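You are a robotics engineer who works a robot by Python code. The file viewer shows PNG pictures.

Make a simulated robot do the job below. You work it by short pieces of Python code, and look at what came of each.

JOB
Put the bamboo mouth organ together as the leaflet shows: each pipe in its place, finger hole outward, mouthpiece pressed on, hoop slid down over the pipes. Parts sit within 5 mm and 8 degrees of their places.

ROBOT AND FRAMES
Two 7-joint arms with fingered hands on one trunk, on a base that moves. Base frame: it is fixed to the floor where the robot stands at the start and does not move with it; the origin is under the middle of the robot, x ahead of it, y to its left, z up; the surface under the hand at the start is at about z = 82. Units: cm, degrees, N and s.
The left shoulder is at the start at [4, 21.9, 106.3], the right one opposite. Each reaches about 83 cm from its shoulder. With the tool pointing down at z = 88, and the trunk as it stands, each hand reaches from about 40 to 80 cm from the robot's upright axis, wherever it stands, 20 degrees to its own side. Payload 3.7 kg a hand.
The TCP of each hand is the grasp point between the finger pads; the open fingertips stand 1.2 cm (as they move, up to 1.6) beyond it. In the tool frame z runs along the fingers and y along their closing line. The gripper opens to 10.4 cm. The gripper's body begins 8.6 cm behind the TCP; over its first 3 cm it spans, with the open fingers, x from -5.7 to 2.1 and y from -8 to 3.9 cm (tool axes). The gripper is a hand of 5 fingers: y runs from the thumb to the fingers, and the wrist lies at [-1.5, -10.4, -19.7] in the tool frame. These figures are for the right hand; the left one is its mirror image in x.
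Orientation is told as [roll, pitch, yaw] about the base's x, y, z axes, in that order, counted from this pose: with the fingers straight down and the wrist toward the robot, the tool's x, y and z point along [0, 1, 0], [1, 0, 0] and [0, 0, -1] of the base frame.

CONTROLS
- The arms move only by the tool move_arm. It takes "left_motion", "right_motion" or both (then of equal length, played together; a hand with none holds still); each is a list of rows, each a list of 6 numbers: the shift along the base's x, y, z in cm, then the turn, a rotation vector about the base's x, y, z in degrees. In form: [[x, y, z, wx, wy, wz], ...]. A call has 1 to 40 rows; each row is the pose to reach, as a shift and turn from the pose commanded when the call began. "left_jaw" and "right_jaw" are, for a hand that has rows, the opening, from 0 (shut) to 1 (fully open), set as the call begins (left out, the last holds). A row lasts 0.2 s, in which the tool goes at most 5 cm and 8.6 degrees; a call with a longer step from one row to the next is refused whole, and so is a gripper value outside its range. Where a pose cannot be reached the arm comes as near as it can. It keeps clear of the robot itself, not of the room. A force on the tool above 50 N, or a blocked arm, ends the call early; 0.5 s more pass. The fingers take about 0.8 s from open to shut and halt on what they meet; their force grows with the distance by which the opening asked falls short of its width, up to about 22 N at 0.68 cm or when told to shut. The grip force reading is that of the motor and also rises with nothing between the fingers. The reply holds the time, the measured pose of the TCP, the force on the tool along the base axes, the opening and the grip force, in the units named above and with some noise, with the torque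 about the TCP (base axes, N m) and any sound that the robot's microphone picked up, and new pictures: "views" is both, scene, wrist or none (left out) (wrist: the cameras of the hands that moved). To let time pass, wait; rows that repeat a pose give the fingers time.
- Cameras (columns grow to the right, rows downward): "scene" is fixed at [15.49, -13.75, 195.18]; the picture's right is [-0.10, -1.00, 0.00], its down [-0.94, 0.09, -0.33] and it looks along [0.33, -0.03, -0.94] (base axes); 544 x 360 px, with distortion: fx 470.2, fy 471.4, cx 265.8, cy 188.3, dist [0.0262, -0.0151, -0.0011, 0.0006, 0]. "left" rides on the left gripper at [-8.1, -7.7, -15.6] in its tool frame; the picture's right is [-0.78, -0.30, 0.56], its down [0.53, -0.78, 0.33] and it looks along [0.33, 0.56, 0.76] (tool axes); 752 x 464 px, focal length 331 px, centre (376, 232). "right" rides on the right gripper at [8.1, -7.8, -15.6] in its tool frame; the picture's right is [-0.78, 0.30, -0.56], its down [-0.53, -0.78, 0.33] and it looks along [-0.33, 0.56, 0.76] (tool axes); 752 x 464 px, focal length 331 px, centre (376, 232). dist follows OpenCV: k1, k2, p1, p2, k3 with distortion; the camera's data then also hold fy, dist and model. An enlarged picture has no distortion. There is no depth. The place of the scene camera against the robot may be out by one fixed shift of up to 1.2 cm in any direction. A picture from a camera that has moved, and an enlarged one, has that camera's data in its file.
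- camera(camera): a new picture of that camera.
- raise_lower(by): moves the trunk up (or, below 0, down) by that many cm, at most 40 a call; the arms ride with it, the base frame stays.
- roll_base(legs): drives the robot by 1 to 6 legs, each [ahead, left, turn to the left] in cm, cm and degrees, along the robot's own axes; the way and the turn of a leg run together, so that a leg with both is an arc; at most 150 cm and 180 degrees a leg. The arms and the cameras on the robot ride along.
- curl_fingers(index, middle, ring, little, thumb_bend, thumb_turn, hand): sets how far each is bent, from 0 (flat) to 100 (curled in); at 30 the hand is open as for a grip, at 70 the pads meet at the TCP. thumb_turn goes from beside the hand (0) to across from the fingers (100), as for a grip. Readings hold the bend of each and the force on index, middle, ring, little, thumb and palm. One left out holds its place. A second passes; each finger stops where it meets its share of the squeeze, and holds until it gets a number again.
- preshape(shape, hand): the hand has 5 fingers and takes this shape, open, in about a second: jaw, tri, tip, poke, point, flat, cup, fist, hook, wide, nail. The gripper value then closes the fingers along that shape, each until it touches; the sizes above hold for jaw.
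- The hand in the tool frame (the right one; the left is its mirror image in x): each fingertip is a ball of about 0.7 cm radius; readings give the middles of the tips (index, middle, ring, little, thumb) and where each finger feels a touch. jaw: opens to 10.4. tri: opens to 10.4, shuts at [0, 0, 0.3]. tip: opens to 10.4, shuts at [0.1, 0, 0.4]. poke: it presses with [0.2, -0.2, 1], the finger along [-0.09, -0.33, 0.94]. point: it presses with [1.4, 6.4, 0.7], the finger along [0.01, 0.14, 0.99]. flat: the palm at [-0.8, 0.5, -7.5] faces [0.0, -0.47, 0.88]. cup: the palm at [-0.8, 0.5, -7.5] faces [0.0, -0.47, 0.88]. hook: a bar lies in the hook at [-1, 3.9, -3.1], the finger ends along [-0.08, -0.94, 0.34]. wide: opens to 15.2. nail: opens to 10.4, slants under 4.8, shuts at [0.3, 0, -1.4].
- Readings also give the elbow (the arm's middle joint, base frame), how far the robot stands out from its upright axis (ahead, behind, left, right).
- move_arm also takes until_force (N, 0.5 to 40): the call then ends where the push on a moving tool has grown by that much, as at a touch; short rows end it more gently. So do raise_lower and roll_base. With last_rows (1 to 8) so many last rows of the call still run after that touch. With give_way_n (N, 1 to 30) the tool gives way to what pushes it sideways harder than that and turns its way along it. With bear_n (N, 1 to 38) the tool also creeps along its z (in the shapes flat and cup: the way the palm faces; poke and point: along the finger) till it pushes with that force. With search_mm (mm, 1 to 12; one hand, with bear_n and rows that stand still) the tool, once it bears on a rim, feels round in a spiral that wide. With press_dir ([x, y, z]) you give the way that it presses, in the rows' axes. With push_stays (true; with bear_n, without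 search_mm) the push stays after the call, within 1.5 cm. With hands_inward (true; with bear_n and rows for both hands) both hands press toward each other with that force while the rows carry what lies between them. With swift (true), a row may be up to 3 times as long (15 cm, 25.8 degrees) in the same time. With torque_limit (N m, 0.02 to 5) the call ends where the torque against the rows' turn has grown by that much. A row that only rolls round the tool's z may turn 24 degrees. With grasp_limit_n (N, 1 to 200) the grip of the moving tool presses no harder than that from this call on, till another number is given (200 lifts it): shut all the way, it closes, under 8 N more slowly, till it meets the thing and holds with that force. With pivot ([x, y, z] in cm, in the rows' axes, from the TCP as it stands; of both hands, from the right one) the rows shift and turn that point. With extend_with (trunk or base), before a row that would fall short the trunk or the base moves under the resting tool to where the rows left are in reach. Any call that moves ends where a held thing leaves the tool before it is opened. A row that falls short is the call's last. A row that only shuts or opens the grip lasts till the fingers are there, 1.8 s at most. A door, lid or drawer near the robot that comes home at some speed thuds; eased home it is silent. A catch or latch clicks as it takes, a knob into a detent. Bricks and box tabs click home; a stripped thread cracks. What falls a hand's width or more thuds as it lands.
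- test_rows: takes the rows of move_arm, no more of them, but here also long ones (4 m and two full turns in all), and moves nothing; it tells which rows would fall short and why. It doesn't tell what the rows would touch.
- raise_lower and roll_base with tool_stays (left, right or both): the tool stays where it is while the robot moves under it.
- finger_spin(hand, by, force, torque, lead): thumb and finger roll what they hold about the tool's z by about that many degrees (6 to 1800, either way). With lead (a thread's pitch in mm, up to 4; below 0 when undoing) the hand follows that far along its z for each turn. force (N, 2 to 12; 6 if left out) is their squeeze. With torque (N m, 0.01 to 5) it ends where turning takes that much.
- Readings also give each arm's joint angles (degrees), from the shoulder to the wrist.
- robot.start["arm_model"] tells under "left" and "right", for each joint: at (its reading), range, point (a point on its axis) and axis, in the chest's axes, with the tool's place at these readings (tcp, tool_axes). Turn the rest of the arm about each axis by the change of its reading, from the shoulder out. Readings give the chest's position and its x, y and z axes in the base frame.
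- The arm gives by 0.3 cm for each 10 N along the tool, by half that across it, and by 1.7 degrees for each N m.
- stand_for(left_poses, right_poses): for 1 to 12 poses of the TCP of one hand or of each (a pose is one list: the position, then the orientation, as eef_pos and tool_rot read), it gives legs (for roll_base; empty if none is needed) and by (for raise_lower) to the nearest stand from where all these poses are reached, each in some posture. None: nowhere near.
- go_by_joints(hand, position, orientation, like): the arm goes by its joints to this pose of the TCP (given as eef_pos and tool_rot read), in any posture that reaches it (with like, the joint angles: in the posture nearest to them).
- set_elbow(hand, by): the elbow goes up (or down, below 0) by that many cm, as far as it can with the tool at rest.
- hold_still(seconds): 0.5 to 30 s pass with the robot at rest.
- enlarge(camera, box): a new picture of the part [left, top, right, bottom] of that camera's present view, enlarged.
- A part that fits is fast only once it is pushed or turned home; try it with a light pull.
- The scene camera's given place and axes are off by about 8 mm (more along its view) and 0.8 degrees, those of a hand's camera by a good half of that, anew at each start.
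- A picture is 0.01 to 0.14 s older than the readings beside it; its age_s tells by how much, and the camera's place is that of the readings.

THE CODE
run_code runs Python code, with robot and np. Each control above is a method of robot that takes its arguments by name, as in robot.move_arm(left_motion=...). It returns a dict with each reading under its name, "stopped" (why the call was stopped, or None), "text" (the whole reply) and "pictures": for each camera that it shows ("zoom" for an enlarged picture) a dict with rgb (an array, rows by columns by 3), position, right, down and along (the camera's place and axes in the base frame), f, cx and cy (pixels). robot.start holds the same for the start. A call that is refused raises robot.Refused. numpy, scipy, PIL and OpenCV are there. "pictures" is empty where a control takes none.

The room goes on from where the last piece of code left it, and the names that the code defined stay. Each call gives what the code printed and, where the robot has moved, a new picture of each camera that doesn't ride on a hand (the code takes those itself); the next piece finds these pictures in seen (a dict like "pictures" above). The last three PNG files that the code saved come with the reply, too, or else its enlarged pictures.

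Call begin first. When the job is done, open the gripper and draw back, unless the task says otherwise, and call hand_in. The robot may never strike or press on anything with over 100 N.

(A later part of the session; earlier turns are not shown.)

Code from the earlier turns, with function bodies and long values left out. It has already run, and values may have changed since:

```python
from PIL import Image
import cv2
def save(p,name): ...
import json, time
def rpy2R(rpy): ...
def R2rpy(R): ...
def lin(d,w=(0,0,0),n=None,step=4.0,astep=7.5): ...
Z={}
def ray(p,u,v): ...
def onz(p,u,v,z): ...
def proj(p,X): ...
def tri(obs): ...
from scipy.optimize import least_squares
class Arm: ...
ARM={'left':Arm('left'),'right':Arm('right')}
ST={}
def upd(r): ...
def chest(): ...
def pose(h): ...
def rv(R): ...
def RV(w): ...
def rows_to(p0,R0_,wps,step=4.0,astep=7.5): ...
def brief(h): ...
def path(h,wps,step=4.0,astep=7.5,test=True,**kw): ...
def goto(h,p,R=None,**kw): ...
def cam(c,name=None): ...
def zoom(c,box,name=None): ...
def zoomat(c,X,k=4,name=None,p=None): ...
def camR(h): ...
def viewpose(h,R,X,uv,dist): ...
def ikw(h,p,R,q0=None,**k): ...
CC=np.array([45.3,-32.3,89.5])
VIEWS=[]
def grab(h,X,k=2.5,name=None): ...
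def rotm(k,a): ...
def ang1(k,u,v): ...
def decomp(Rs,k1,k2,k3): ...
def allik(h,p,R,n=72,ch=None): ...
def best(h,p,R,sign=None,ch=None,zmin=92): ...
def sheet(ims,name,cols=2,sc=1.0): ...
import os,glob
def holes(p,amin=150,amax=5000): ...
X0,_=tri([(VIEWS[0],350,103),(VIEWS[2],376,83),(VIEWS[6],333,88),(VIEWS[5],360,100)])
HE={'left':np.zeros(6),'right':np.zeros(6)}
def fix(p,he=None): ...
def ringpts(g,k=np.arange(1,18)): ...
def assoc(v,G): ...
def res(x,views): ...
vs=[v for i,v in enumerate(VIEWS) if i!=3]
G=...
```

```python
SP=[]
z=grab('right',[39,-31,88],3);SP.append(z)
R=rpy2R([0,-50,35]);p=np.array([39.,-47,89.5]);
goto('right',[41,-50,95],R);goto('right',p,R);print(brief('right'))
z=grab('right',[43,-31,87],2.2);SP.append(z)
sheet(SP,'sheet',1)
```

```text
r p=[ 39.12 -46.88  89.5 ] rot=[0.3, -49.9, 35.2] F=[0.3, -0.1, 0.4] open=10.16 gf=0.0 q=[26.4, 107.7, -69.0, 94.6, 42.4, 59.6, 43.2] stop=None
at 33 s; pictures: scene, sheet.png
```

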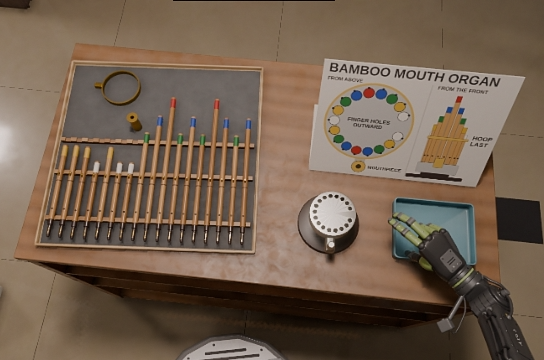

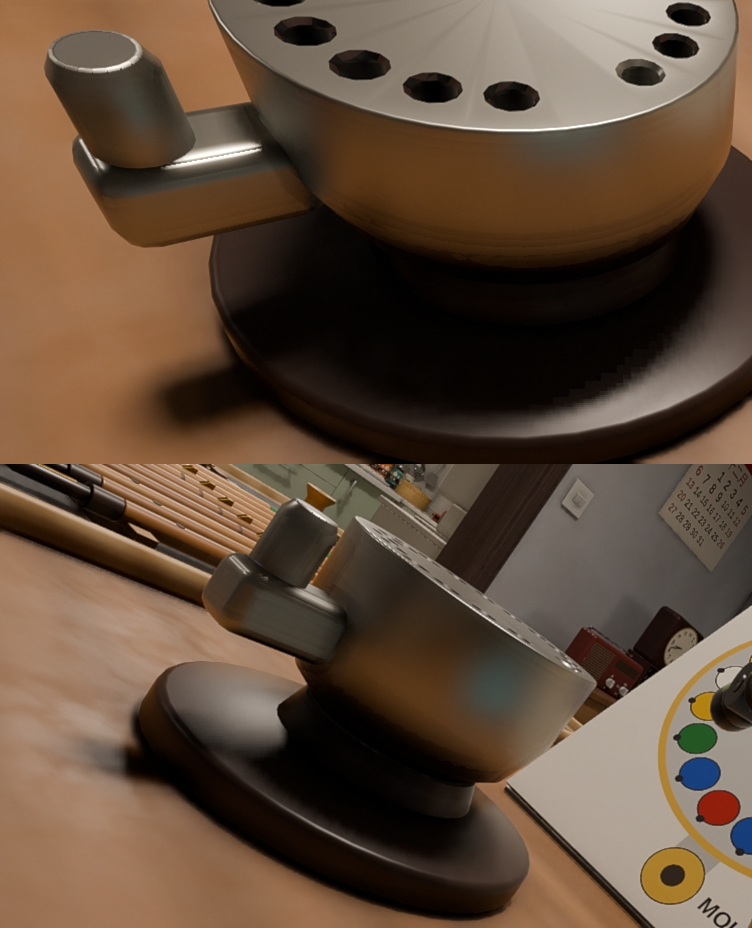

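```python
X,e=tri([(fix(SP[0]),93,50),(fix(SP[1]),314,47)]);print(X,e,np.hypot(*(X-G[:3])[:2]),np.degrees(np.arctan2(*(X-G[:3])[1::-1])))
print('spigot base',tri([(fix(SP[0]),137,138),(fix(SP[1]),280,100)]))
print('arm corner',tri([(fix(SP[0]),143,246),(fix(SP[1]),218,160)]))
r=upd(robot.preshape(shape='tip',hand='right'));print(ST['right_fingertips'],ST['right_bend'])
goto('right',[37,-45,97],[0,-25,20],jaw=0.0);upd(robot.hold_still(seconds=1));print(ST['right_fingertips'],ST['right_bend'],brief('right'))
cam('right','right');
```

```text
[ 38.38 -30.6   91.09] [array([1.6, 0.9]), array([-0.4, -0.8])] 7.079839722802513 168.58651949673762
spigot base (array([ 38.29, -30.79,  89.2 ]), [array([-1.3, -0.6]), array([0.3, 0.7])])
arm corner (array([ 37.45, -31.1 ,  86.89]), [array([-2.3, -1.1]), array([0.7, 1.4])])
[[0.05, 5.68, 0.25], [-0.93, -0.21, -4.5], [-2.46, -0.66, -5.51], [-3.72, -0.8, -6.18], [0.01, -5.92, 0.22]] [31.0, 92.0, 95.0, 96.0, 30.0, 97.0]
[[-0.04, 4.5, 0.53], [-0.98, -0.42, -4.77], [-2.46, -0.66, -5.51], [-3.62, -0.88, -6.2], [0.03, -2.84, 0.26]] [37.0, 93.0, 95.0, 96.0, 49.0, 100.0] r p=[ 36.94 -44.92  97.09] rot=[-0.2, -25.0, 20.0] F=[0.1, -0.8, -0.3] open=7.18 gf=0.0 q=[17.8, 137.9, -52.8, 117.4, 44.9, 31.5, 62.3] stop=None
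at 37 s; pictures: scene, right.png
```

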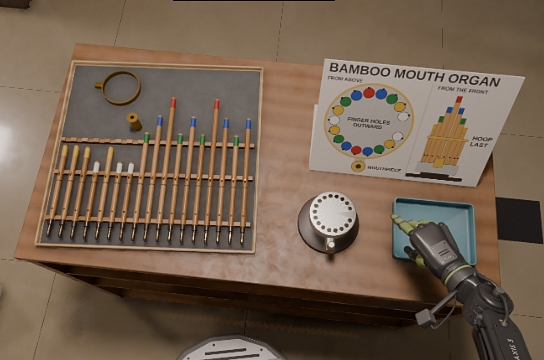

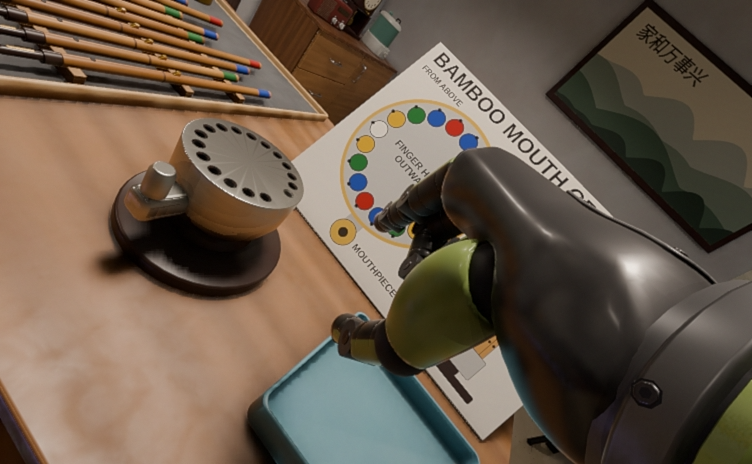

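```python
def grip(h,v,n=1,**kw):
    r=upd(robot.move_arm(**{h+'_motion':[[0,0,0,0,0,0]]*n,h+'_jaw':float(v)},**kw));return r
r=grip('right',0.0);print('\n'.join(l for l in r['text'].split('\n') if not l.startswith('left')))
```

```text
t: 39.7
right_eef_pos: [36.94, -44.92, 97.09]
right_tool_rot: [-0.1, -25.1, 20.1]
right_contact_force: [0.9, -0.6, -1.2]
right_mean force: [0.03, -0.17, -0.08]
right_torque: [0.0, 0.03, -0.01]
right_opening: 5.01
right_grasp_force: 0.0
right_shape: tip
right_bend: [40.0, 93.0, 95.0, 96.0, 65.0, 100.0]
right_finger forces: [0.0, 0.0, 0.0, 0.0, 0.0, 0.1]
right_fingertips: [[-0.02, 4.5, 0.38], [-0.98, -0.42, -4.77], [-2.46, -0.66, -5.51], [-3.75, -0.86, -6.14], [0.04, -1.38, 0.36]]
right_joint angles: [17.8, 137.9, -52.8, 117.4, 44.9, 31.5, 62.3]
right_elbow: [-1.64, -44.48, 127.47]
right joints allow a turn about the tool's z of: [110.0, -360.0]
trunk travel left (down, up): [-29.5, 17.7]
robot x, y, heading: [-0.2, -0.05, 0.2]
stands out: [42.8, 40.2, 58.3, 57.8]
chest position: [-0.05, -0.0, 105.69]
chest axes: [[1.0, 0.0, 0.0005], [0.0, 1.0, -0.0001], [-0.0005, 0.0001, 1.0]]
at 40 s; pictures: scene
```

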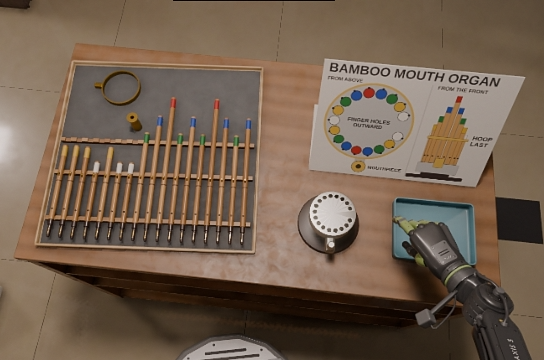

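```python
def fing(h): print(ST[h+'_shape'],ST[h+'_opening'],ST[h+'_bend'],ST[h+'_fingertips'],ST[h+'_finger forces'])
grip('right',1.0);fing('right')
upd(robot.preshape(shape='jaw',hand='right'));fing('right')
for v in (0.3,0.12,0.0): grip('right',v);fing('right')
for sh in ('tri','tip','nail'):
    grip('right',1.0);upd(robot.preshape(shape=sh,hand='right'));upd(robot.hold_still(seconds=1));fing('right')
    for v in (0.3,0.12,0.0): grip('right',v);fing('right')
```

```text
tip 9.7 [30.0, 93.0, 95.0, 96.0, 35.0, 97.0] [[0.01, 5.85, 0.23], [-0.98, -0.42, -4.77], [-2.46, -0.66, -5.51], [-3.75, -0.86, -6.14], [0.04, -5.96, 0.05]] [0.0, 0.0, 0.1, 0.1, 0.1, 0.0]
jaw 9.22 [32.0, 36.0, 37.0, 41.0, 35.0, 98.0] [[0.59, 5.5, 0.36], [-1.06, 5.14, 0.44], [-2.88, 5.01, 0.26], [-4.35, 4.85, -1.38], [0.04, -5.96, 0.05]] [0.1, 0.0, 0.0, 0.1, 0.0, 0.0]
jaw 3.1 [59.0, 58.0, 58.0, 58.0, 59.0, 100.0] [[0.56, 2.2, 0.37], [-1.02, 2.3, 0.43], [-2.73, 2.35, -0.05], [-4.27, 2.5, -1.18], [-0.04, -2.26, 0.28]] [0.0, 0.0, 0.0, 0.1, 0.0, 0.0]
jaw 1.08 [65.0, 65.0, 65.0, 65.0, 66.0, 100.0] [[0.55, 1.34, 0.39], [-1.02, 1.3, 0.37], [-2.71, 1.42, 0.07], [-4.23, 1.59, -1.16], [0.0, -1.37, 0.28]] [0.0, 0.0, 0.0, 0.0, 0.0, 0.0]
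jaw 0.01 [70.0, 71.0, 71.0, 71.0, 70.0, 100.0] [[0.68, 0.47, 0.46], [-1.07, 0.44, 0.26], [-2.68, 0.3, 0.08], [-4.29, 0.52, -1.18], [-0.02, -0.5, 0.29]] [0.0, 0.1, 0.0, 0.0, 0.1, 0.0]
tri 10.21 [31.0, 30.0, 95.0, 96.0, 30.0, 97.0] [[0.77, 5.96, 0.31], [-0.97, 5.88, 0.56], [-2.57, -0.73, -5.56], [-3.61, -0.85, -6.2], [-0.02, -6.04, 0.22]] [0.0, 0.0, 0.0, 0.0, 0.0, 0.0]
tri 3.07 [58.0, 58.0, 95.0, 96.0, 59.0, 100.0] [[0.87, 2.35, 0.35], [-0.77, 2.19, 0.38], [-2.57, -0.73, -5.56], [-3.74, -0.87, -6.22], [0.01, -2.3, 0.24]] [0.0, 0.1, 0.1, 0.0, 0.0, 0.1]
tri 1.29 [66.0, 66.0, 95.0, 96.0, 65.0, 100.0] [[0.78, 1.22, 0.45], [-0.89, 1.34, 0.47], [-2.45, -0.65, -5.57], [-3.64, -0.84, -6.16], [-0.01, -1.27, 0.16]] [0.0, 0.0, 0.0, 0.0, 0.0, 0.0]
tri 0.0 [71.0, 71.0, 97.0, 98.0, 70.0, 100.0] [[0.68, 0.43, 0.37], [-0.66, 0.16, 0.33], [-2.47, -0.74, -5.79], [-3.64, -0.86, -6.38], [0.02, -0.2, 0.17]] [0.0, 0.0, 0.0, 0.1, 0.0, 0.0]
tip 9.47 [32.0, 93.0, 95.0, 96.0, 34.0, 97.0] [[-0.01, 5.42, 0.39], [-0.9, -0.4, -4.78], [-2.57, -0.73, -5.53], [-3.67, -0.82, -6.2], [0.01, -6.03, 0.09]] [0.0, 0.0, 0.1, 0.0, 0.0, 0.0]
tip 3.01 [57.0, 93.0, 95.0, 96.0, 58.0, 100.0] [[0.0, 2.34, 0.34], [-0.9, -0.4, -4.78], [-2.57, -0.73, -5.53], [-3.68, -0.78, -6.17], [-0.02, -2.33, 0.31]] [0.1, 0.0, 0.0, 0.0, 0.1, 0.0]
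tip 1.33 [66.0, 93.0, 96.0, 97.0, 65.0, 100.0] [[0.21, 1.34, 0.35], [-0.82, -0.34, -4.74], [-2.53, -0.67, -5.7], [-3.67, -0.87, -6.29], [0.02, -1.33, 0.14]] [0.1, 0.0, 0.1, 0.0, 0.0, 0.1]
tip 0.0 [70.0, 93.0, 95.0, 97.0, 70.0, 100.0] [[0.16, 0.33, 0.4], [-0.82, -0.34, -4.74], [-2.51, -0.64, -5.63], [-3.61, -0.81, -6.15], [0.05, -0.62, 0.38]] [0.1, 0.0, 0.0, 0.0, 0.0, 0.0]
nail 10.01 [33.0, 93.0, 95.0, 96.0, 33.0, 97.0] [[0.02, 5.49, 0.36], [-0.82, -0.34, -4.74], [-2.54, -0.74, -5.49], [-3.61, -0.86, -6.22], [0.02, -6.05, 0.26]] [0.0, 0.0, 0.0, 0.0, 0.0, 0.1]
nail 3.11 [70.0, 93.0, 95.0, 96.0, 50.0, 100.0] [[0.27, 2.18, -1.42], [-0.82, -0.34, -4.74], [-2.54, -0.74, -5.49], [-3.61, -0.86, -6.22], [0.28, -2.22, -1.47]] [0.1, 0.0, 0.0, 0.1, 0.0, 0.0]
nail 1.27 [74.0, 93.0, 95.0, 96.0, 50.0, 100.0] [[0.44, 1.1, -1.52], [-0.82, -0.34, -4.74], [-2.41, -0.76, -5.56], [-3.71, -0.77, -6.21], [0.33, -1.35, -1.59]] [0.0, 0.0, 0.0, 0.0, 0.1, 0.0]
nail 0.0 [76.0, 93.0, 95.0, 96.0, 52.0, 100.0] [[0.36, 0.54, -1.37], [-0.74, -0.41, -4.68], [-2.54, -0.73, -5.51], [-3.64, -0.76, -6.13], [0.1, -0.75, -1.48]] [0.1, 0.0, 0.0, 0.0, 0.0, 0.0]
at 80 s; pictures: scene
```

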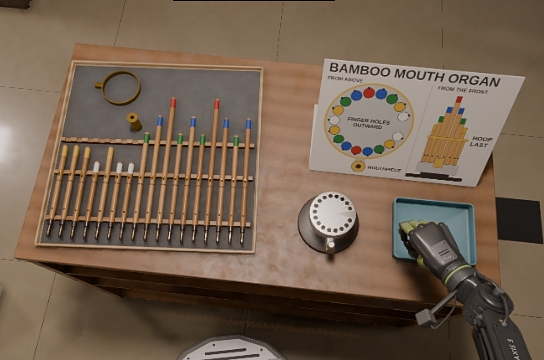

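```python
grip('right',1.0);upd(robot.preshape(shape='tip',hand='right'));grip('right',0.3);grip('right',0.0);fing('right')
R=rpy2R([0,-30,15])
goto('right',[37.2,-34.5,95],R);goto('right',[37.6,-34.0,90.2],R);print(brief('right'))
a=grab('right',[42,-31,90],2.5)
r=goto('right',[37.6,-31.2,90.2],R,step=0.2,until_force=3);print(brief('right'),r['text'][-400:])
b=grab('right',[42,-31,90],2.5);print(ST['right_mean force'],ST['right_finger forces'])
sheet([a,b],'sheet',2,0.8)
```

```text
tip 0.0 [69.0, 93.0, 95.0, 96.0, 70.0, 100.0] [[0.23, 0.4, 0.33], [-0.9, -0.42, -4.73], [-2.49, -0.69, -5.5], [-3.62, -0.77, -6.25], [0.02, -0.79, 0.45]] [0.0, 0.0, 0.1, 0.0, 0.1, 0.0]
r p=[ 37.39 -33.93  90.25] rot=[-0.2, -30.3, 15.1] F=[0.2, 0.3, -0.7] open=0.0 gf=22.3 q=[71.8, 114.0, -86.5, 140.7, 32.6, -14.9, 55.7] stop=None
r p=[ 37.78 -31.39  90.24] rot=[0.5, -29.9, 14.6] F=[-0.4, 0.2, 0.2] open=0.0 gf=21.9 q=[76.0, 110.2, -88.9, 143.8, 29.2, -22.0, 60.1] stop=None ht_joint angles: [76.0, 110.2, -88.9, 143.8, 29.2, -22.0, 60.1]
right_elbow: [-4.91, -52.61, 107.92]
right joints allow a turn about the tool's z of: [0.0, -250.0]
trunk travel left (down, up): [-29.5, 17.7]
robot x, y, heading: [-0.2, -0.05, 0.2]
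stands out: [42.8, 40.2, 58.3, 58.9]
chest position: [-0.06, 0.02, 105.67]
chest axes: [[1.0, 0.0, 0.0006], [0.0, 1.0, -0.0003], [-0.0006, 0.0003, 1.0]]
[-0.05, -0.04, -0.12] [0.0, 0.0, 0.1, 0.1, 0.1, 0.1]
at 97 s; pictures: scene, sheet.png
```

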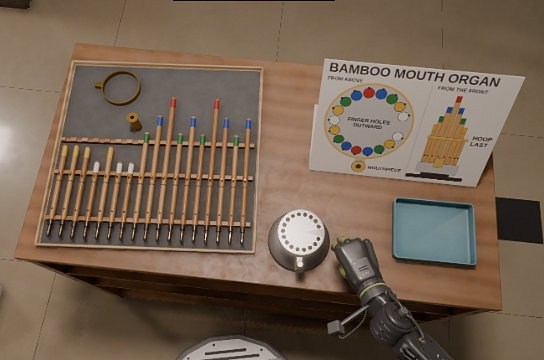

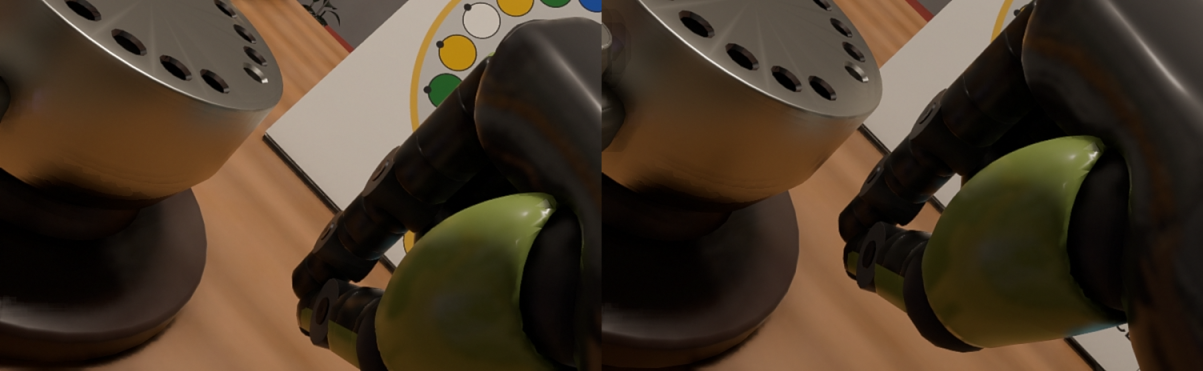

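```python
print(r['text'][:1500])
z=zoom('scene',[250,170,430,300],'s1');print(proj(z,pose('right')[0]),proj(z,[45.3,-32,91.5]),proj(z,[38.35,-30.7,91.1]))
cam('right','right');
```

```text
t: 97.0
left_eef_pos: [35.27, 44.45, 118.01]
left_tool_rot: [0.1, 0.0, 0.1]
left_contact_force: [0.1, 0.2, -0.3]
left_torque: [-0.01, 0.01, 0.01]
left_opening: 10.36
left_grasp_force: 0.1
left_shape: jaw
left_bend: [30.0, 30.0, 30.0, 30.0, 30.0, 97.0]
left_finger forces: [0.0, 0.0, 0.0, 0.1, 0.0, 0.1]
left_fingertips: [[-0.53, 5.72, 0.29], [1.07, 5.91, 0.41], [2.81, 6.02, 0.03], [4.34, 5.7, -1.93], [-0.01, -5.9, 0.18]]
left_joint angles: [132.4, 75.5, -72.2, 92.4, 92.5, -113.1, 17.7]
left_elbow: [10.86, 52.4, 112.65]
right_eef_pos: [37.78, -31.39, 90.24]
right_tool_rot: [0.5, -29.9, 14.6]
right_contact_force: [-0.4, 0.2, 0.2]
right_torque: [0.0, 0.01, 0.01]
right_opening: 0.0
right_grasp_force: 21.9
right_shape: tip
right_bend: [71.0, 100.0, 100.0, 100.0, 71.0, 100.0]
right_finger forces: [0.1, 0.1, 0.0, 0.0, 0.0, 0.0]
right_fingertips: [[0.14, 0.14, 0.33], [-0.84, -0.21, -5.88], [-2.53, -0.4, -6.57], [-3.67, -0.52, -6.96], [-0.28, -0.47, 0.13]]
right_joint angles: [76.0, 110.2, -88.9, 143.8, 29.2, -22.0, 60.1]
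right_elbow: [-4.91, -52.61, 107.92]
right joints allow a turn about the tool's z of: [0.0, -250.0]
trunk travel left (down, up): [-29.5, 17.7]
robot x, y, heading: [-0.2, -0.05, 0.2]
stands out: [42.8, 40.2, 58.3, 58.9]
chest position: [-0.06, 0.02, 105.67]
chest axes: [[1.0, 0.0, 0.0006], [0.0, 1.0, -0.0003], [-0.0006, 0.0003, 1.0]]
[254.57 203.82] [250.89 111.43] [246.76 195.42]
at 97 s; pictures: s1.png, right.png
```

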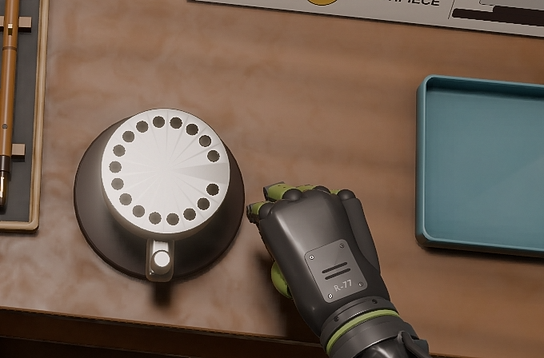

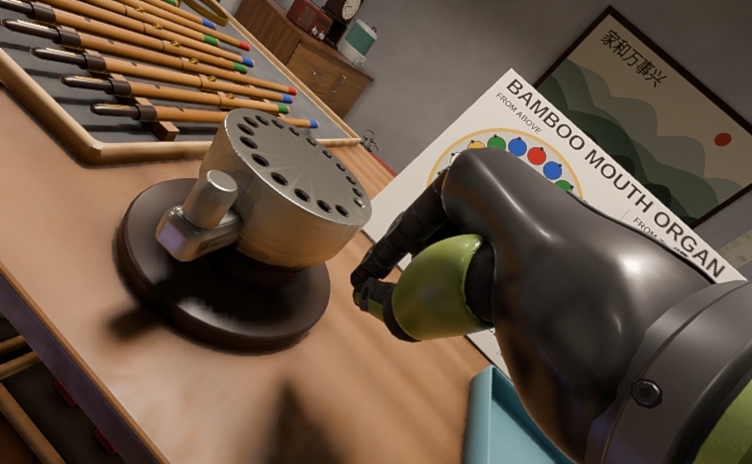

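```python
qa=np.array([17.8,137.9,-52.8,117.4,44.9,31.5,62.3]);qb=np.array([71.8,114.0,-86.5,140.7,32.6,-14.9,55.7]);c,C=chest()
for t in np.linspace(0,1,5): print(t,ARM['right'].fk(qa+(qb-qa)*t)[0]+c)
for j in range(7):
    q=qa.copy();q[j]+=0.3*(qb-qa)[j];print(j+1,ARM['right'].fk(q)[0]+c-ARM['right'].fk(qa)[0]-c)
Q,m,E=allik('right',[37.2,-34.5,95],rpy2R([0,-30,15]))
for q,mm,e in list(zip(Q,m,E))[::2]: print(np.round(q),round(mm),np.round(e))
```

```text
0.0 [ 36.85 -44.86  97.19]
0.25 [ 35.64 -44.63  94.38]
0.5 [ 35.59 -42.29  91.89]
0.75 [ 36.33 -38.46  90.44]
1.0 [ 37.27 -33.93  90.3 ]
1 [1.08 0.   9.57]
2 [ 0.84  2.47 -2.6 ]
3 [-4.38 -3.42 -4.66]
4 [-1.88  5.34 -1.92]
5 [-0.48 -0.04 -0.59]
6 [-0.07 -5.02 -1.83]
7 [ 0.02 -0.12 -0.04]
[-16.  47.  49. 140.  72. -70.   4.] 4 [ -0. -46.  86.]
[ -6.  41.  46. 140.  71. -79.   1.] 4 [  3. -44.  83.]
[  2.  35.  45. 140.  69. -88.  -2.] 4 [  6. -41.  81.]
[ 10.  29.  46. 140.  66. -97.  -6.] 4 [ 10. -38.  79.]
[  17.   22.   47.  140.   63. -106.  -10.] 4 [ 13. -35.  79.]
[  24.   16.   49.  140.   58. -114.  -15.] 1 [ 17. -32.  79.]
[ 125.   -8.  111.  140.  -62. -108. -143.] 4 [ 30. -19. 124.]
[ 134.   -4.  117.  140.  -65.  -99. -148.] 4 [ 27. -21. 127.]
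[ 142.   -0.  121.  140.  -68.  -90. -152.] 4 [ 24. -23. 130.]
[ 149.    5.  125.  140.  -70.  -81. -155.] 4 [ 21. -26. 132.]
[ 156.   10.  128.  140.  -72.  -72. -158.] 4 [ 17. -29. 134.]
[ 164.   16.  131.  140.  -73.  -63. -162.] 4 [ 13. -32. 134.]
[-66.  64.  76. 140.  74. -37.  16.] 0 [ -7. -51. 100.]
[-48.  60.  64. 140.  74. -47.  12.] 4 [ -6. -50.  96.]
[-33.  56.  56. 140.  74. -56.   9.] 4 [ -4. -49.  91.]
[-21.  50.  50. 140.  73. -65.   6.] 4 [ -2. -47.  88.]
[  17.   22.   47.  140. -117.  106.  170.] 2 [ 13. -35.  79.]
[  24.   16.   49.  140. -122.  114.  165.] 1 [ 17. -32.  79.]
[125.  -8. 111. 140. 118. 108.  37.] 4 [ 30. -19. 124.]
[134.  -4. 117. 140. 115.  99.  32.] 4 [ 27. -21. 127.]
[142.  -0. 121. 140. 112.  90.  28.] 4 [ 24. -23. 130.]
[149.   5. 125. 140. 110.  81.  25.] 4 [ 21. -26. 132.]
[156.  10. 128. 140. 108.  72.  22.] 4 [ 17. -29. 134.]
[164.  16. 131. 140. 107.  63.  18.] 4 [ 13. -32. 134.]
[ -66.   64.   76.  140. -106.   37. -164.] 0 [ -7. -51. 100.]
[ -48.   60.   64.  140. -106.   47. -168.] 4 [ -6. -50.  96.]
[ -33.   56.   56.  140. -106.   56. -171.] 1 [ -4. -49.  91.]
[ 169.  136. -133.  140.   72.  -75.    3.] 1 [  1. -45.  84.]
[ 28. 130. -50. 140. -56. -13. 162.] 4 [ -4. -47. 123.]
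[ 40. 124. -56. 140. -10.  -7. 113.] 4 [ -6. -49. 119.]
[ 55. 120. -64. 140.  50. -11.  50.] 4 [ -7. -50. 115.]
[ 73. 117. -75. 140.  67. -19.  30.] 4 [ -8. -51. 110.]
[ 93. 115. -90. 140.  72. -28.  21.] 4 [ -8. -51. 105.]
[ 114.  116. -104.  140.   74.  -37.   16.] 4 [ -7. -51. 100.]
[ 132.  120. -116.  140.   74.  -47.   12.] 4 [ -6. -50.  96.]
[ 147.  124. -124.  140.   74.  -56.    9.] 4 [ -4. -49.  91.]
[ 159.  130. -130.  140.   73.  -65.    6.] 4 [ -2. -47.  88.]
[  9. 142. -46. 140. 107.  30.   5.] 4 [  1. -42. 130.]
[ 18. 136. -47. 140. 111.  21.  -2.] 4 [ -2. -45. 127.]
[ 28. 130. -50. 140. 124.  13. -18.] 4 [ -4. -47. 123.]
[  47.  122.  -59.  140. -152.    8. -106.] 4 [ -7. -50. 117.]
[  63.  118.  -69.  140. -119.   15. -143.] 4 [ -8. -51. 112.]
[  83.  116.  -82.  140. -110.   24. -155.] 4 [ -8. -51. 107.]
[ 104.  116.  -97.  140. -107.   33. -161.] 4 [ -8. -51. 103.]
[ 124.  118. -110.  140. -106.   42. -166.] 4 [ -7. -51.  98.]
[ 140.  122. -120.  140. -106.   51. -169.] 3 [ -5. -50.  93.]
at 97 s; pictures: none, as the robot has not moved
```

```python
COL=list('BGBRGBGRBGWWYWYYY');LEN=dict(R=40.2,B=33.6,G=29.0,Y=24.7,W=20.6)
def Rz(a): return RV([0,0,a])
dpipe=Rz(-7.7)@[1,0,0];npipe=Rz(-7.7)@[0,1,0]
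FOOT=np.array([np.array([40.94,-10.5,84.7])+3.0*i*npipe for i in range(17)])
def Rpick(tilt=0,yaw=-7.7):  # left hand, index toward the foot
    return Rz(yaw)@RV([0,tilt,0])@rpy2R([0,0,-90])
def Rins(az,tilt=0): return Rz(az)@RV([0,-90+tilt,0])@rpy2R([0,0,-90])
def mkch(bx,by,hd,z): return np.array([bx,by,z]),Rz(hd)
def quality(h,p,R,ch,sign=None,q6min=25,ret=False):
    Q,m,E=allik(h,p,R,n=48,ch=ch)
    if not len(Q): return (-1,None,None) if ret else -1
    c,C=ch;El=(E-c)@C;sy=1 if h=='left' else -1
    ok=(E[:,2]>97)|(E[:,0]<18+0.2*(E[:,1]+30))
    ok&=(El[:,1]*sy>26)|(El[:,0]>24)
    ok&=(El[:,0]>-5)&(Q[:,1]>20)
    if sign: ok&=Q[:,5]*sign>0
    m=np.minimum(m,np.abs(Q[:,5])-q6min+15);m=np.minimum(m,Q[:,3]-20)
    m=np.where(ok,m,-1);i=m.argmax()
    return (m[i],Q[i],E[i]) if ret else m[i]
t0=time.time();out=[]
for hd in (-12,-30,-45,-60):
  for by in (-10,0,10,20):
    bx=5+0.2*by
    for z in (100,108,118):
        ch=mkch(bx,by,hd,z)
        pk=[quality('left',FOOT[i]+dpipe*(LEN[COL[i]]-2),Rpick(),ch,-1) for i in (0,3,7,10,16)]
        ins=[min(quality('left',np.array([45.3,-32,zz])-Rz(az)@[4,0,0],Rins(az),ch,-1) for zz in (106,131)) for az in (0,-20,-40,-60,-80)]
        out.append((min(min(pk),max(ins)),hd,by,z,np.round(pk),np.round(ins)))
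out.sort(key=lambda t:-t[0])
for o in out[:14]: print(o)
print(time.time()-t0)
```

```text
(np.float64(21.301380798349726), -60, 10, 118, array([44., 22., 23., 22., 21.]), array([-1., 23., 13., 15., 17.]))
(np.float64(19.319644353191507), -60, 20, 108, array([36., 22., 34., 30., 19.]), array([-1., -1., 30., 26., 13.]))
(np.float64(19.223904476917255), -60, 10, 100, array([49., 30., 31., 19., 19.]), array([-1., 21., 11., 13., 18.]))
(np.float64(16.891482808785838), -60, 10, 108, array([50., 30., 31., 17., 23.]), array([-1., 16.,  9., 11., 19.]))
(np.float64(16.214198813192525), -60, 20, 100, array([36., 22., 34., 16., 20.]), array([-1., -1., 32., 29., 11.]))
(np.float64(13.73467947643968), -60, 0, 108, array([50., 29., 16., 17., 14.]), array([-1., -1., -1., -1., 14.]))
(np.float64(11.246981141312773), -60, 20, 118, array([29., 11., 27., 26., 22.]), array([-1., -1., 34., 31., 20.]))
(np.float64(10.837399782938576), -60, 0, 100, array([44., 28., 16., 16., 11.]), array([-1.,  0., -1.,  0., 16.]))
(-1, -12, -10, 100, array([-1., -1., -1., 25., -1.]), array([-1., -1., 17., 17., -1.]))
(-1, -12, -10, 108, array([-1., -1., -1., 28., -1.]), array([-1., -1., 15., 18., 12.]))
(-1, -12, -10, 118, array([-1., -1., -1., 18., -1.]), array([-1., -1., 19., 22., 20.]))
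(-1, -12, 0, 100, array([-1., -1., -1., 33., -1.]), array([-1., -1., -1., -1., -1.]))
(-1, -12, 0, 108, array([-1., -1., -1., 39., -1.]), array([-1., -1., -1., -1., -1.]))
(-1, -12, 0, 118, array([-1., -1., -1., 39., -1.]), array([-1., -1., -1., -1., -1.]))
3.5292253494262695
at 97 s; pictures: none, as the robot has not moved
```

```python
upd(robot.raise_lower(by=8));print(brief('right'),brief('left'),ST['chest position'])
cam('left','left');cam('right','right');
z=zoom('scene',[100,240,400,360],'s1')
```

```text
r p=[ 37.79 -31.39  98.21] rot=[0.5, -29.9, 14.6] F=[-0.3, -0.3, -1.1] open=0.0 gf=21.8 q=[76.5, 110.0, -90.1, 143.8, 27.7, -22.0, 61.0] stop=None l p=[ 35.25  44.49 125.97] rot=[0.1, 0.1, 0.2] F=[-0.7, -0.6, -0.2] open=10.36 gf=0.2 q=[131.0, 75.7, -70.8, 92.8, 92.3, -113.1, 17.8] stop=None [-0.04, -0.04, 113.93]
at 99 s; pictures: scene, left.png, right.png, s1.png
```

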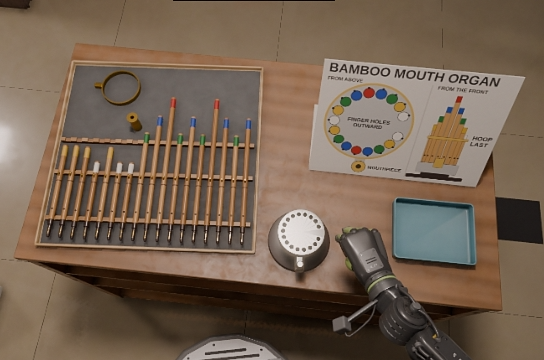

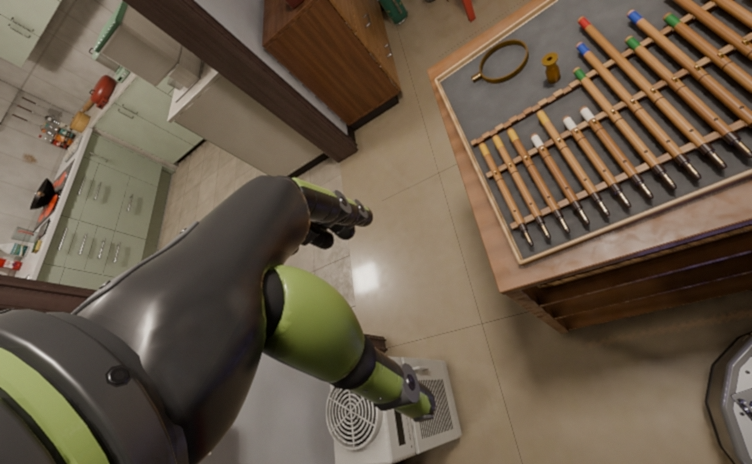

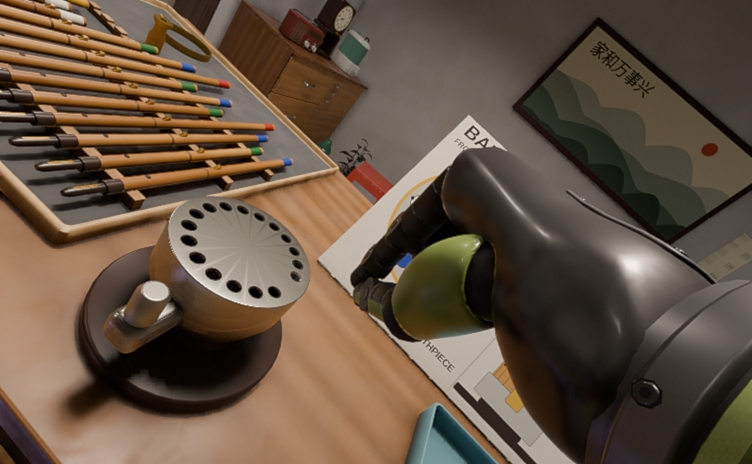

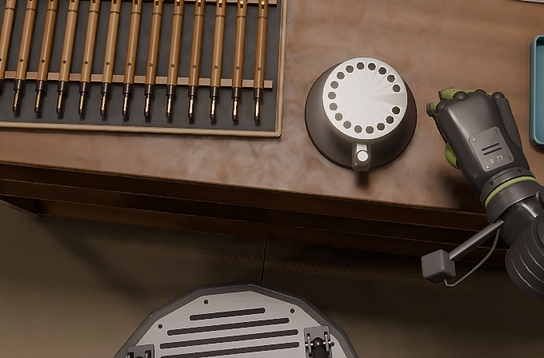

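```python
for zz in (20,30): print(zz,onz(Z['s1'],248,285,zz),onz(Z['left'],708,385,zz))
print(onz(Z['s1'],267,240,0),onz(Z['s1'],267,185,82))
r=upd(robot.roll_base(legs=[[0,0,-55],[-12.2,12.2,0]]));print(r['text'])
```

```text
20 [23.39 -4.19 20.  ] [18.91 20.15 20.  ]
30 [22.94 -4.74 30.  ] [19.63 21.49 30.  ]
[33.4  -8.03  0.  ] [ 32.88 -11.03  82.  ]
t: 103.4
left_eef_pos: [59.67, 13.79, 125.99]
left_tool_rot: [-0.1, 0.0, -54.9]
left_contact_force: [0.4, 0.2, 0.6]
left_torque: [-0.02, -0.01, -0.02]
left_opening: 10.35
left_grasp_force: 0.0
left_shape: jaw
left_bend: [30.0, 30.0, 30.0, 30.0, 30.0, 97.0]
left_finger forces: [0.0, 0.0, 0.0, 0.0, 0.1, 0.0]
left_fingertips: [[-0.53, 5.72, 0.29], [1.07, 5.91, 0.41], [2.81, 6.02, 0.03], [4.34, 5.7, -1.93], [-0.01, -5.9, 0.18]]
left_joint angles: [131.1, 75.7, -70.8, 92.7, 92.3, -113.2, 17.7]
left_elbow: [51.91, 38.2, 120.82]
right_eef_pos: [-0.85, -31.94, 98.23]
right_tool_rot: [0.5, -29.9, -40.3]
right_contact_force: [0.0, 0.4, -0.5]
right_torque: [0.0, 0.0, -0.01]
right_opening: 0.0
right_grasp_force: 21.7
right_shape: tip
right_bend: [71.0, 100.0, 100.0, 100.0, 71.0, 100.0]
right_finger forces: [0.0, 0.0, 0.1, 0.0, 0.1, 0.0]
right_fingertips: [[0.14, 0.14, 0.33], [-0.84, -0.21, -5.88], [-2.53, -0.4, -6.57], [-3.67, -0.52, -6.96], [-0.43, -0.53, 0.23]]
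right_joint angles: [76.4, 110.0, -89.9, 143.8, 27.9, -22.0, 60.9]
right_elbow: [-42.58, -9.5, 116.3]
trunk travel left (down, up): [-37.7, 9.5]
robot x, y, heading: [3.28, 16.81, -55.0]
stands out: [42.8, 36.0, 58.5, 58.8]
chest position: [2.97, 17.19, 114.03]
chest axes: [[0.574, -0.8188, 0.001], [0.8188, 0.574, -0.001], [0.0003, 0.0014, 1.0]]
at 103 s; pictures: scene
```

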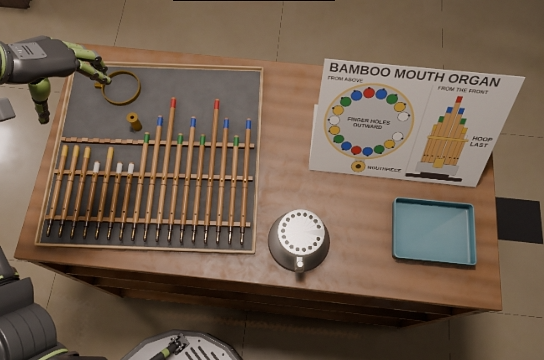

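```python
def interp(p0,R0_,wps,ds=0.5,da=1.0):
    out=[];pc,Rc=p0,R0_
    for p,R in wps:
        p=np.array(p,float);w=rv(R@Rc.T)
        n=max(1,int(np.ceil(max(np.linalg.norm(p-pc)/ds,np.linalg.norm(w)/da))))
        for i in range(1,n+1): out.append((pc+(p-pc)*i/n,RV(w*i/n)@Rc))
        pc,Rc=p,R
    return out
def simul(h,poses,q0=None):
    q=np.array(ST[h+'_joint angles'] if q0 is None else q0,float);Q=[];E=[]
    for p,R in poses:
        q,e=ikw(h,p,R,q,iters=25,margin=1);Q.append(q);E.append(e)
    return np.array(Q),np.array(E)
class Unsafe(Exception): pass
def mv(h,wps,step=2.5,astep=5,jstep=6,chunk=8,q6min=18,verbose=False,**kw):
    """linear path through (p,R) waypoints, in short calls, with the joint steps bounded"""
    wps=[(np.array(p,float),rpy2R(R) if np.shape(R)==(3,) else R) for p,R in wps]
    p0,R_=pose(h);P=interp(p0,R_,wps,min(0.5,step/2),min(1.0,astep/2))
    if 'jaw' in kw: kw[h+'_jaw']=kw.pop('jaw')
    i=0;r=None
    while i<len(P):
        p0,R_=pose(h);q=np.array(ST[h+'_joint angles'],float);rows=[];lp,lR,lq=p0,R_,q
        while i<len(P) and len(rows)<chunk:
            p,R=P[i];q,e=ikw(h,p,R,q,iters=25,margin=0.5);i+=1
            if abs(q[5])<q6min and abs(q[5])<abs(ST[h+'_joint angles'][5])-2: raise Unsafe('near wrist singularity %s at %s'%(np.round(q),p))
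            if i==len(P) or np.linalg.norm(p-lp)>=step-0.26*min(1,step) or np.linalg.norm(rv(R@lR.T))>=astep-0.5 or np.abs(q-lq).max()>=jstep:
                rows.append([float(x) for x in np.r_[p-p0,rv(R@R_.T)]]);lp,lR,lq=p,R,q
        t=robot.test_rows(**{h+'_motion':rows})['text']
        if not t.startswith('every row is in reach'): raise Unsafe(t[:400])
        r=upd(robot.move_arm(**{h+'_motion':rows},**kw));kw.pop(h+'_jaw',None)
        if verbose: print(np.round(ST[h+'_joint angles']),'pred',np.round(q),np.round(ST[h+'_elbow']))
        if r['stopped']: print('STOPPED',r['stopped']);break
    return r
def go(h,p,R=None,**kw): return mv(h,[(p,pose(h)[1] if R is None else R)],**kw)
grip('right',0.12)
t0=time.time()
go('right',[5,-36,102],[0,0,-35],verbose=True,chunk=4);print(time.time()-t0)
go('right',[22,-30,100],[0,0,-20],verbose=True,chunk=4);print(brief('right'))
cam('right','right');
```

```text
[ 67. 102. -69. 140.  56. -34.  42.] pred [ 68. 101. -71. 139.  56. -34.  42.] [-41. -14. 116.]
[ 71.  83. -58. 127.  77. -62.  28.] pred [ 72.  83. -59. 127.  77. -62.  28.] [-35. -21. 114.]
[ 75.  74. -57. 119.  81. -74.  24.] pred [ 76.  74. -57. 119.  80. -74.  25.] [-31. -24. 112.]
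7.462472677230835
[ 76.  58. -59. 117.  74. -77.  28.] pred [ 77.  58. -61. 117.  75. -77.  28.] [-24. -29. 110.]
[ 77.  44. -62. 110.  70. -78.  28.] pred [ 78.  44. -63. 110.  71. -77.  27.] [-16. -30. 110.]
r p=[ 21.91 -29.87 100.15] rot=[0.2, 0.2, -20.3] F=[0.8, 0.6, -0.2] open=1.27 gf=0.1 q=[77.4, 43.7, -62.4, 110.5, 70.3, -78.0, 28.2] stop=None
at 112 s; pictures: scene, right.png
```

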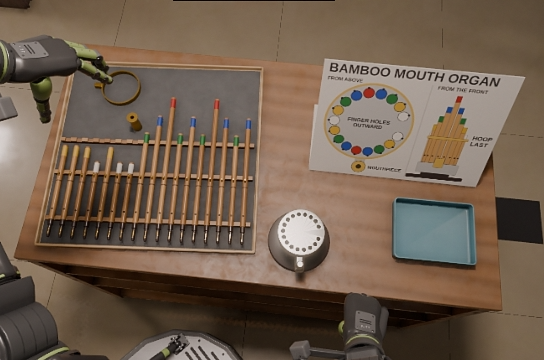

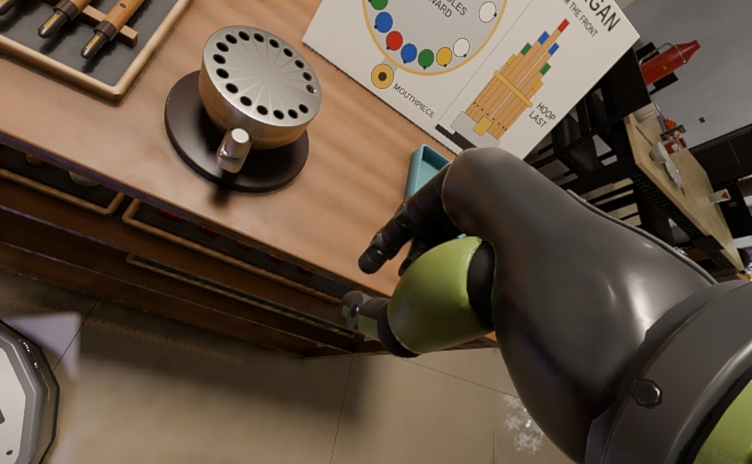

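```python
def ringfit(v,G0,search=True):
    q=fix(v);hs=holes(v);v['holes']=hs
    P=np.array([onz(q,u,w,G0[2]) for u,w,_,_ in hs])[:,:2]
    # circle by RANSAC with the known radius
    bestc=None;rng=np.random.default_rng(0)
    for i in range(len(P)):
        for j in range(len(P)):
            if i==j: continue
            d=P[j]-P[i];L=np.linalg.norm(d)
            if L<2.5 or L>7.9: continue
            c=(P[i]+P[j])/2+np.array([-d[1],d[0]])/L*np.sqrt(G0[3]**2-L*L/4)
            n=(np.abs(np.linalg.norm(P-c,axis=1)-G0[3])<0.2).sum()
            if bestc is None or n>bestc[0]: bestc=(n,c)
    c=bestc[1];ok=np.abs(np.linalg.norm(P-c,axis=1)-G0[3])<0.25;P=P[ok];uv=hs[ok,:2]
    c=least_squares(lambda c:np.linalg.norm(P-c,axis=1)-G0[3],c).x
    a=np.degrees(np.arctan2(*(P-c).T[::-1]));ph=np.degrees(np.angle(np.exp(1j*np.radians(a*18)).mean()))/18
    th=ph+20*np.round((G0[4]-ph)/20)
    k=np.round((a-th)/20).astype(int)%18
    g=np.array([c[0],c[1],G0[2],G0[3],th]);v['k']=k;v['uv']=uv
    s=least_squares(lambda x:(proj(q,ringpts([x[0],x[1],g[2],g[3],x[2]],k))-uv).ravel(),g[[0,1,4]],loss='soft_l1',f_scale=1.5)
    g[[0,1,4]]=s.x
    return g,sorted(set(range(18))-set(k.tolist())),float(np.std(s.fun))
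G0=G.copy()
v=grab('right',[41,-24.5,91.5],3.5,'c1');G1,miss,e=ringfit(v,G0);print(G1,miss,e);V2=[v]
def spig(g,z=91.1): return np.r_[g[:2]+7.08*np.array([np.cos(np.radians(g[4]-90)),np.sin(np.radians(g[4]-90))]),z]
print(spig(G1),proj(fix(v),spig(G1)))
```

```text
[ 41.55 -24.12  91.47   4.   -98.94] [0, 1] 0.719271127210463
[ 34.55 -23.02  91.1 ] [250.13 368.66]
at 113 s; pictures: scene, c1.png
```

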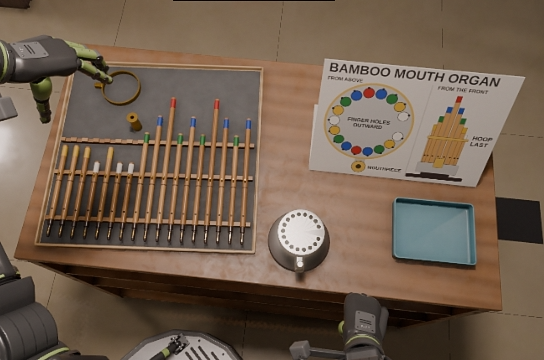

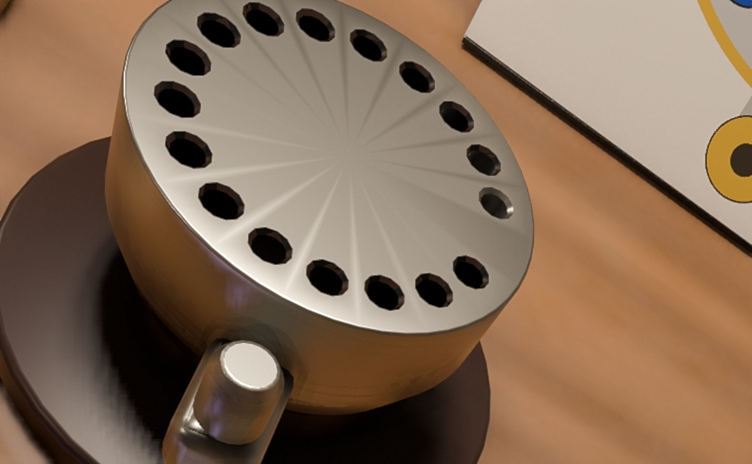

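```python
grip('right',0.0,grasp_limit_n=5)
go('right',[33.6,-26.2,96],[0,-8,-10],step=2)
go('right',[33.6,-26.0,90.4],[0,-8,-10],step=1);print(brief('right'))
a=grab('right',[40,-24,90],2.2);print(ringfit(a,G1),ST['right_mean force'])
for y in (-25,-24.3,-23.6):
    go('right',[33.7,y,90.4],[0,-8,-10],step=0.25,until_force=3)
    b=grab('right',[40,-24,90],2.2);print(ringfit(b,G1),ST['right_eef_pos'],ST['right_mean force'],ST['right_finger forces'])
sheet([a,b],'sheet',2,0.8)
```

```text
r p=[ 33.67 -25.93  90.52] rot=[-0.2, -8.2, -9.8] F=[-0.1, -0.3, -0.7] open=0.0 gf=5.0 q=[67.2, 28.7, -69.6, 99.9, 54.5, -59.5, 23.6] stop=None
(array([ 41.63, -23.82,  91.47,   4.  , -98.89]), [0, 1], 1.1742311985761664) [-0.3, -0.23, 0.11]
(array([ 41.91, -24.  ,  91.47,   4.  , -99.04]), [0, 1, 15, 16, 17], 0.8916784849801754) [33.75, -25.13, 90.38] [-0.1, -0.1, -0.21] [0.1, 0.0, 0.1, 0.0, 0.0, 0.1]
(array([ 41.6 , -23.83,  91.47,   4.  , -99.  ]), [0, 1, 15, 16, 17], 0.892778399199069) [33.57, -24.34, 90.39] [-0.45, -2.27, 0.73] [0.0, 0.1, 0.0, 0.1, 0.1, 0.0]
(array([  41.8 ,  -23.66,   91.47,    4.  , -101.81]), [0, 1, 15, 16, 17], 0.5551335066658812) [33.6, -23.62, 90.46] [-1.61, -5.07, 1.02] [10.2, 0.0, 0.0, 0.0, 0.1, 0.0]
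at 123 s; pictures: scene, sheet.png
```

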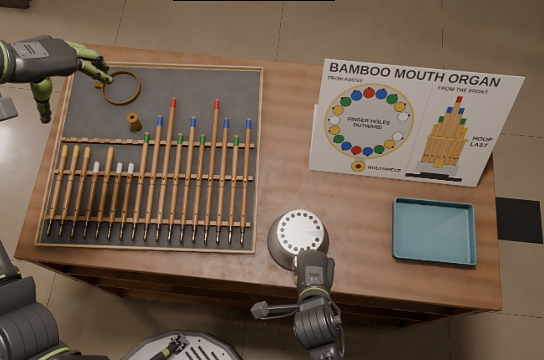

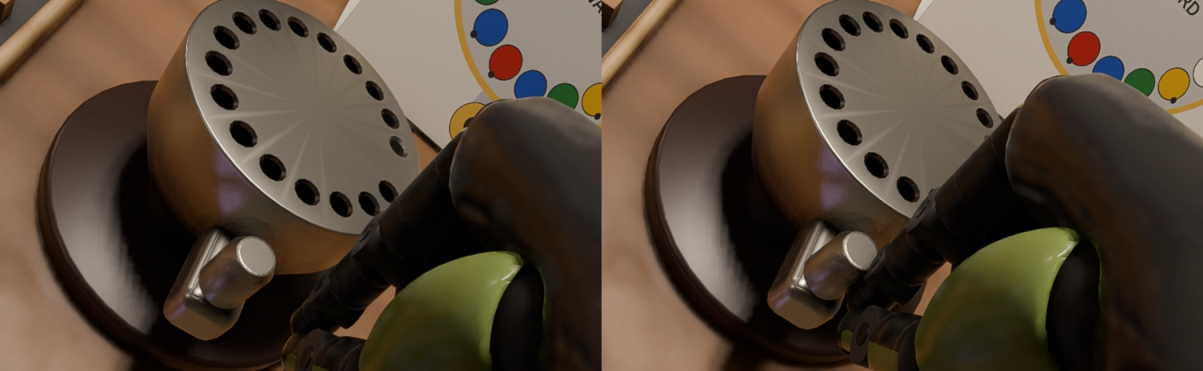

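```python
go('right',[33.4,-26,90.6],step=0.7);go('right',[31,-30,99],[0,0,-10],step=2);print(brief('right'))
v=grab('right',[41.7,-23.7,91.5],3);G1,miss,e=ringfit(v,G1);print(G1,miss,e);V2.append(v)
out=[];azs=np.arange(40,-101,-20)
for hd in (-12,-35,-60):
  for by in (-30,-15,0,15):
    for back in (0,10,20):
      bx=3+0.2*by-back
      for z in (104,114):
        ch=mkch(bx,by,hd,z)
        ins=np.array([min(quality('left',np.array([44,-30,zz])-Rz(az)@[4,0,0],Rins(az),ch,-1) for zz in (106,131)) for az in azs])
        sc=[ins[i:i+5].min() for i in range(4)]
        out.append((round(max(sc)),hd,bx,by,z,np.round(ins)))
out.sort(key=lambda t:-t[0]);print(azs)
for o in out[:20]: print(o)
```

```text
r p=[ 30.93 -29.99  99.05] rot=[-0.4, -0.1, -9.9] F=[0.0, 0.3, 0.2] open=0.0 gf=4.8 q=[79.5, 29.1, -65.8, 92.6, 71.4, -73.2, 14.7] stop=None
[  41.75  -23.88   91.47    4.   -101.79] [0, 1] 0.6111747805962484
[  40   20    0  -20  -40  -60  -80 -100]
(21, -35, -20.0, -15, 114, array([-1., 32., 21., 21., 34., 30., 14., -1.]))
(20, -35, -20.0, -15, 104, array([-1., 24., 20., 20., 33., 41., -1., -1.]))
(18, -60, -14.0, 15, 104, array([-1., -1., 33., 37., 23., 18., 18., -1.]))
(18, -60, -14.0, 15, 114, array([-1., -1., 39., 38., 31., 43., 18., -1.]))
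(16, -12, -10.0, -15, 114, array([-1., -1., 24., 22., 31., 30., 16., -1.]))
(16, -60, -4.0, 15, 104, array([-1., -1., -1., 28., 23., 16., 24., 16.]))
(15, -60, -17.0, 0, 114, array([ 4., 14., 20., 15., 21., 37., 28.,  8.]))
(14, -12, -23.0, -30, 114, array([-1., 34., 31., 37., 29., 14., -1., -1.]))
(14, -35, -7.0, 0, 114, array([-1., -1., -1., 22., 23., 16., 18., 14.]))
(14, -35, -17.0, 0, 114, array([-1., -1., 43., 36., 31., 31., 14., -1.]))
(14, -60, -17.0, 0, 104, array([-1., 13., 19., 14., 20., 28., 21., -1.]))
(13, -35, -23.0, -30, 114, array([22., 15., 13., 22., 36., 26., -1., -1.]))
(13, -60, -4.0, 15, 114, array([-1., -1., -1., 29., 24., 13., 24., 15.]))
(12, -60, 6.0, 15, 114, array([-1., -1., -1., 24., 17., 18., 12., 20.]))
(11, -35, -23.0, -30, 104, array([20., 14., 11., 21., 40., 27., -1., -1.]))
(10, -12, -13.0, -30, 114, array([-1., 16., 10., 17., 33., 27., 11., -1.]))
(9, -12, -13.0, -30, 104, array([-1., 15.,  9., 16., 32., 34., -1., -1.]))
(9, -35, 3.0, 0, 114, array([-1., -1., -1., 14.,  9., 17., 27., 14.]))
(3, -35, -10.0, -15, 114, array([-1.,  6.,  6.,  3., 12., 29., 15., 10.]))
(2, -12, 0.0, -15, 114, array([-1., -1., -1.,  5., 11., 26., 14.,  2.]))
at 126 s; pictures: scene, 180_zoom.png
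```

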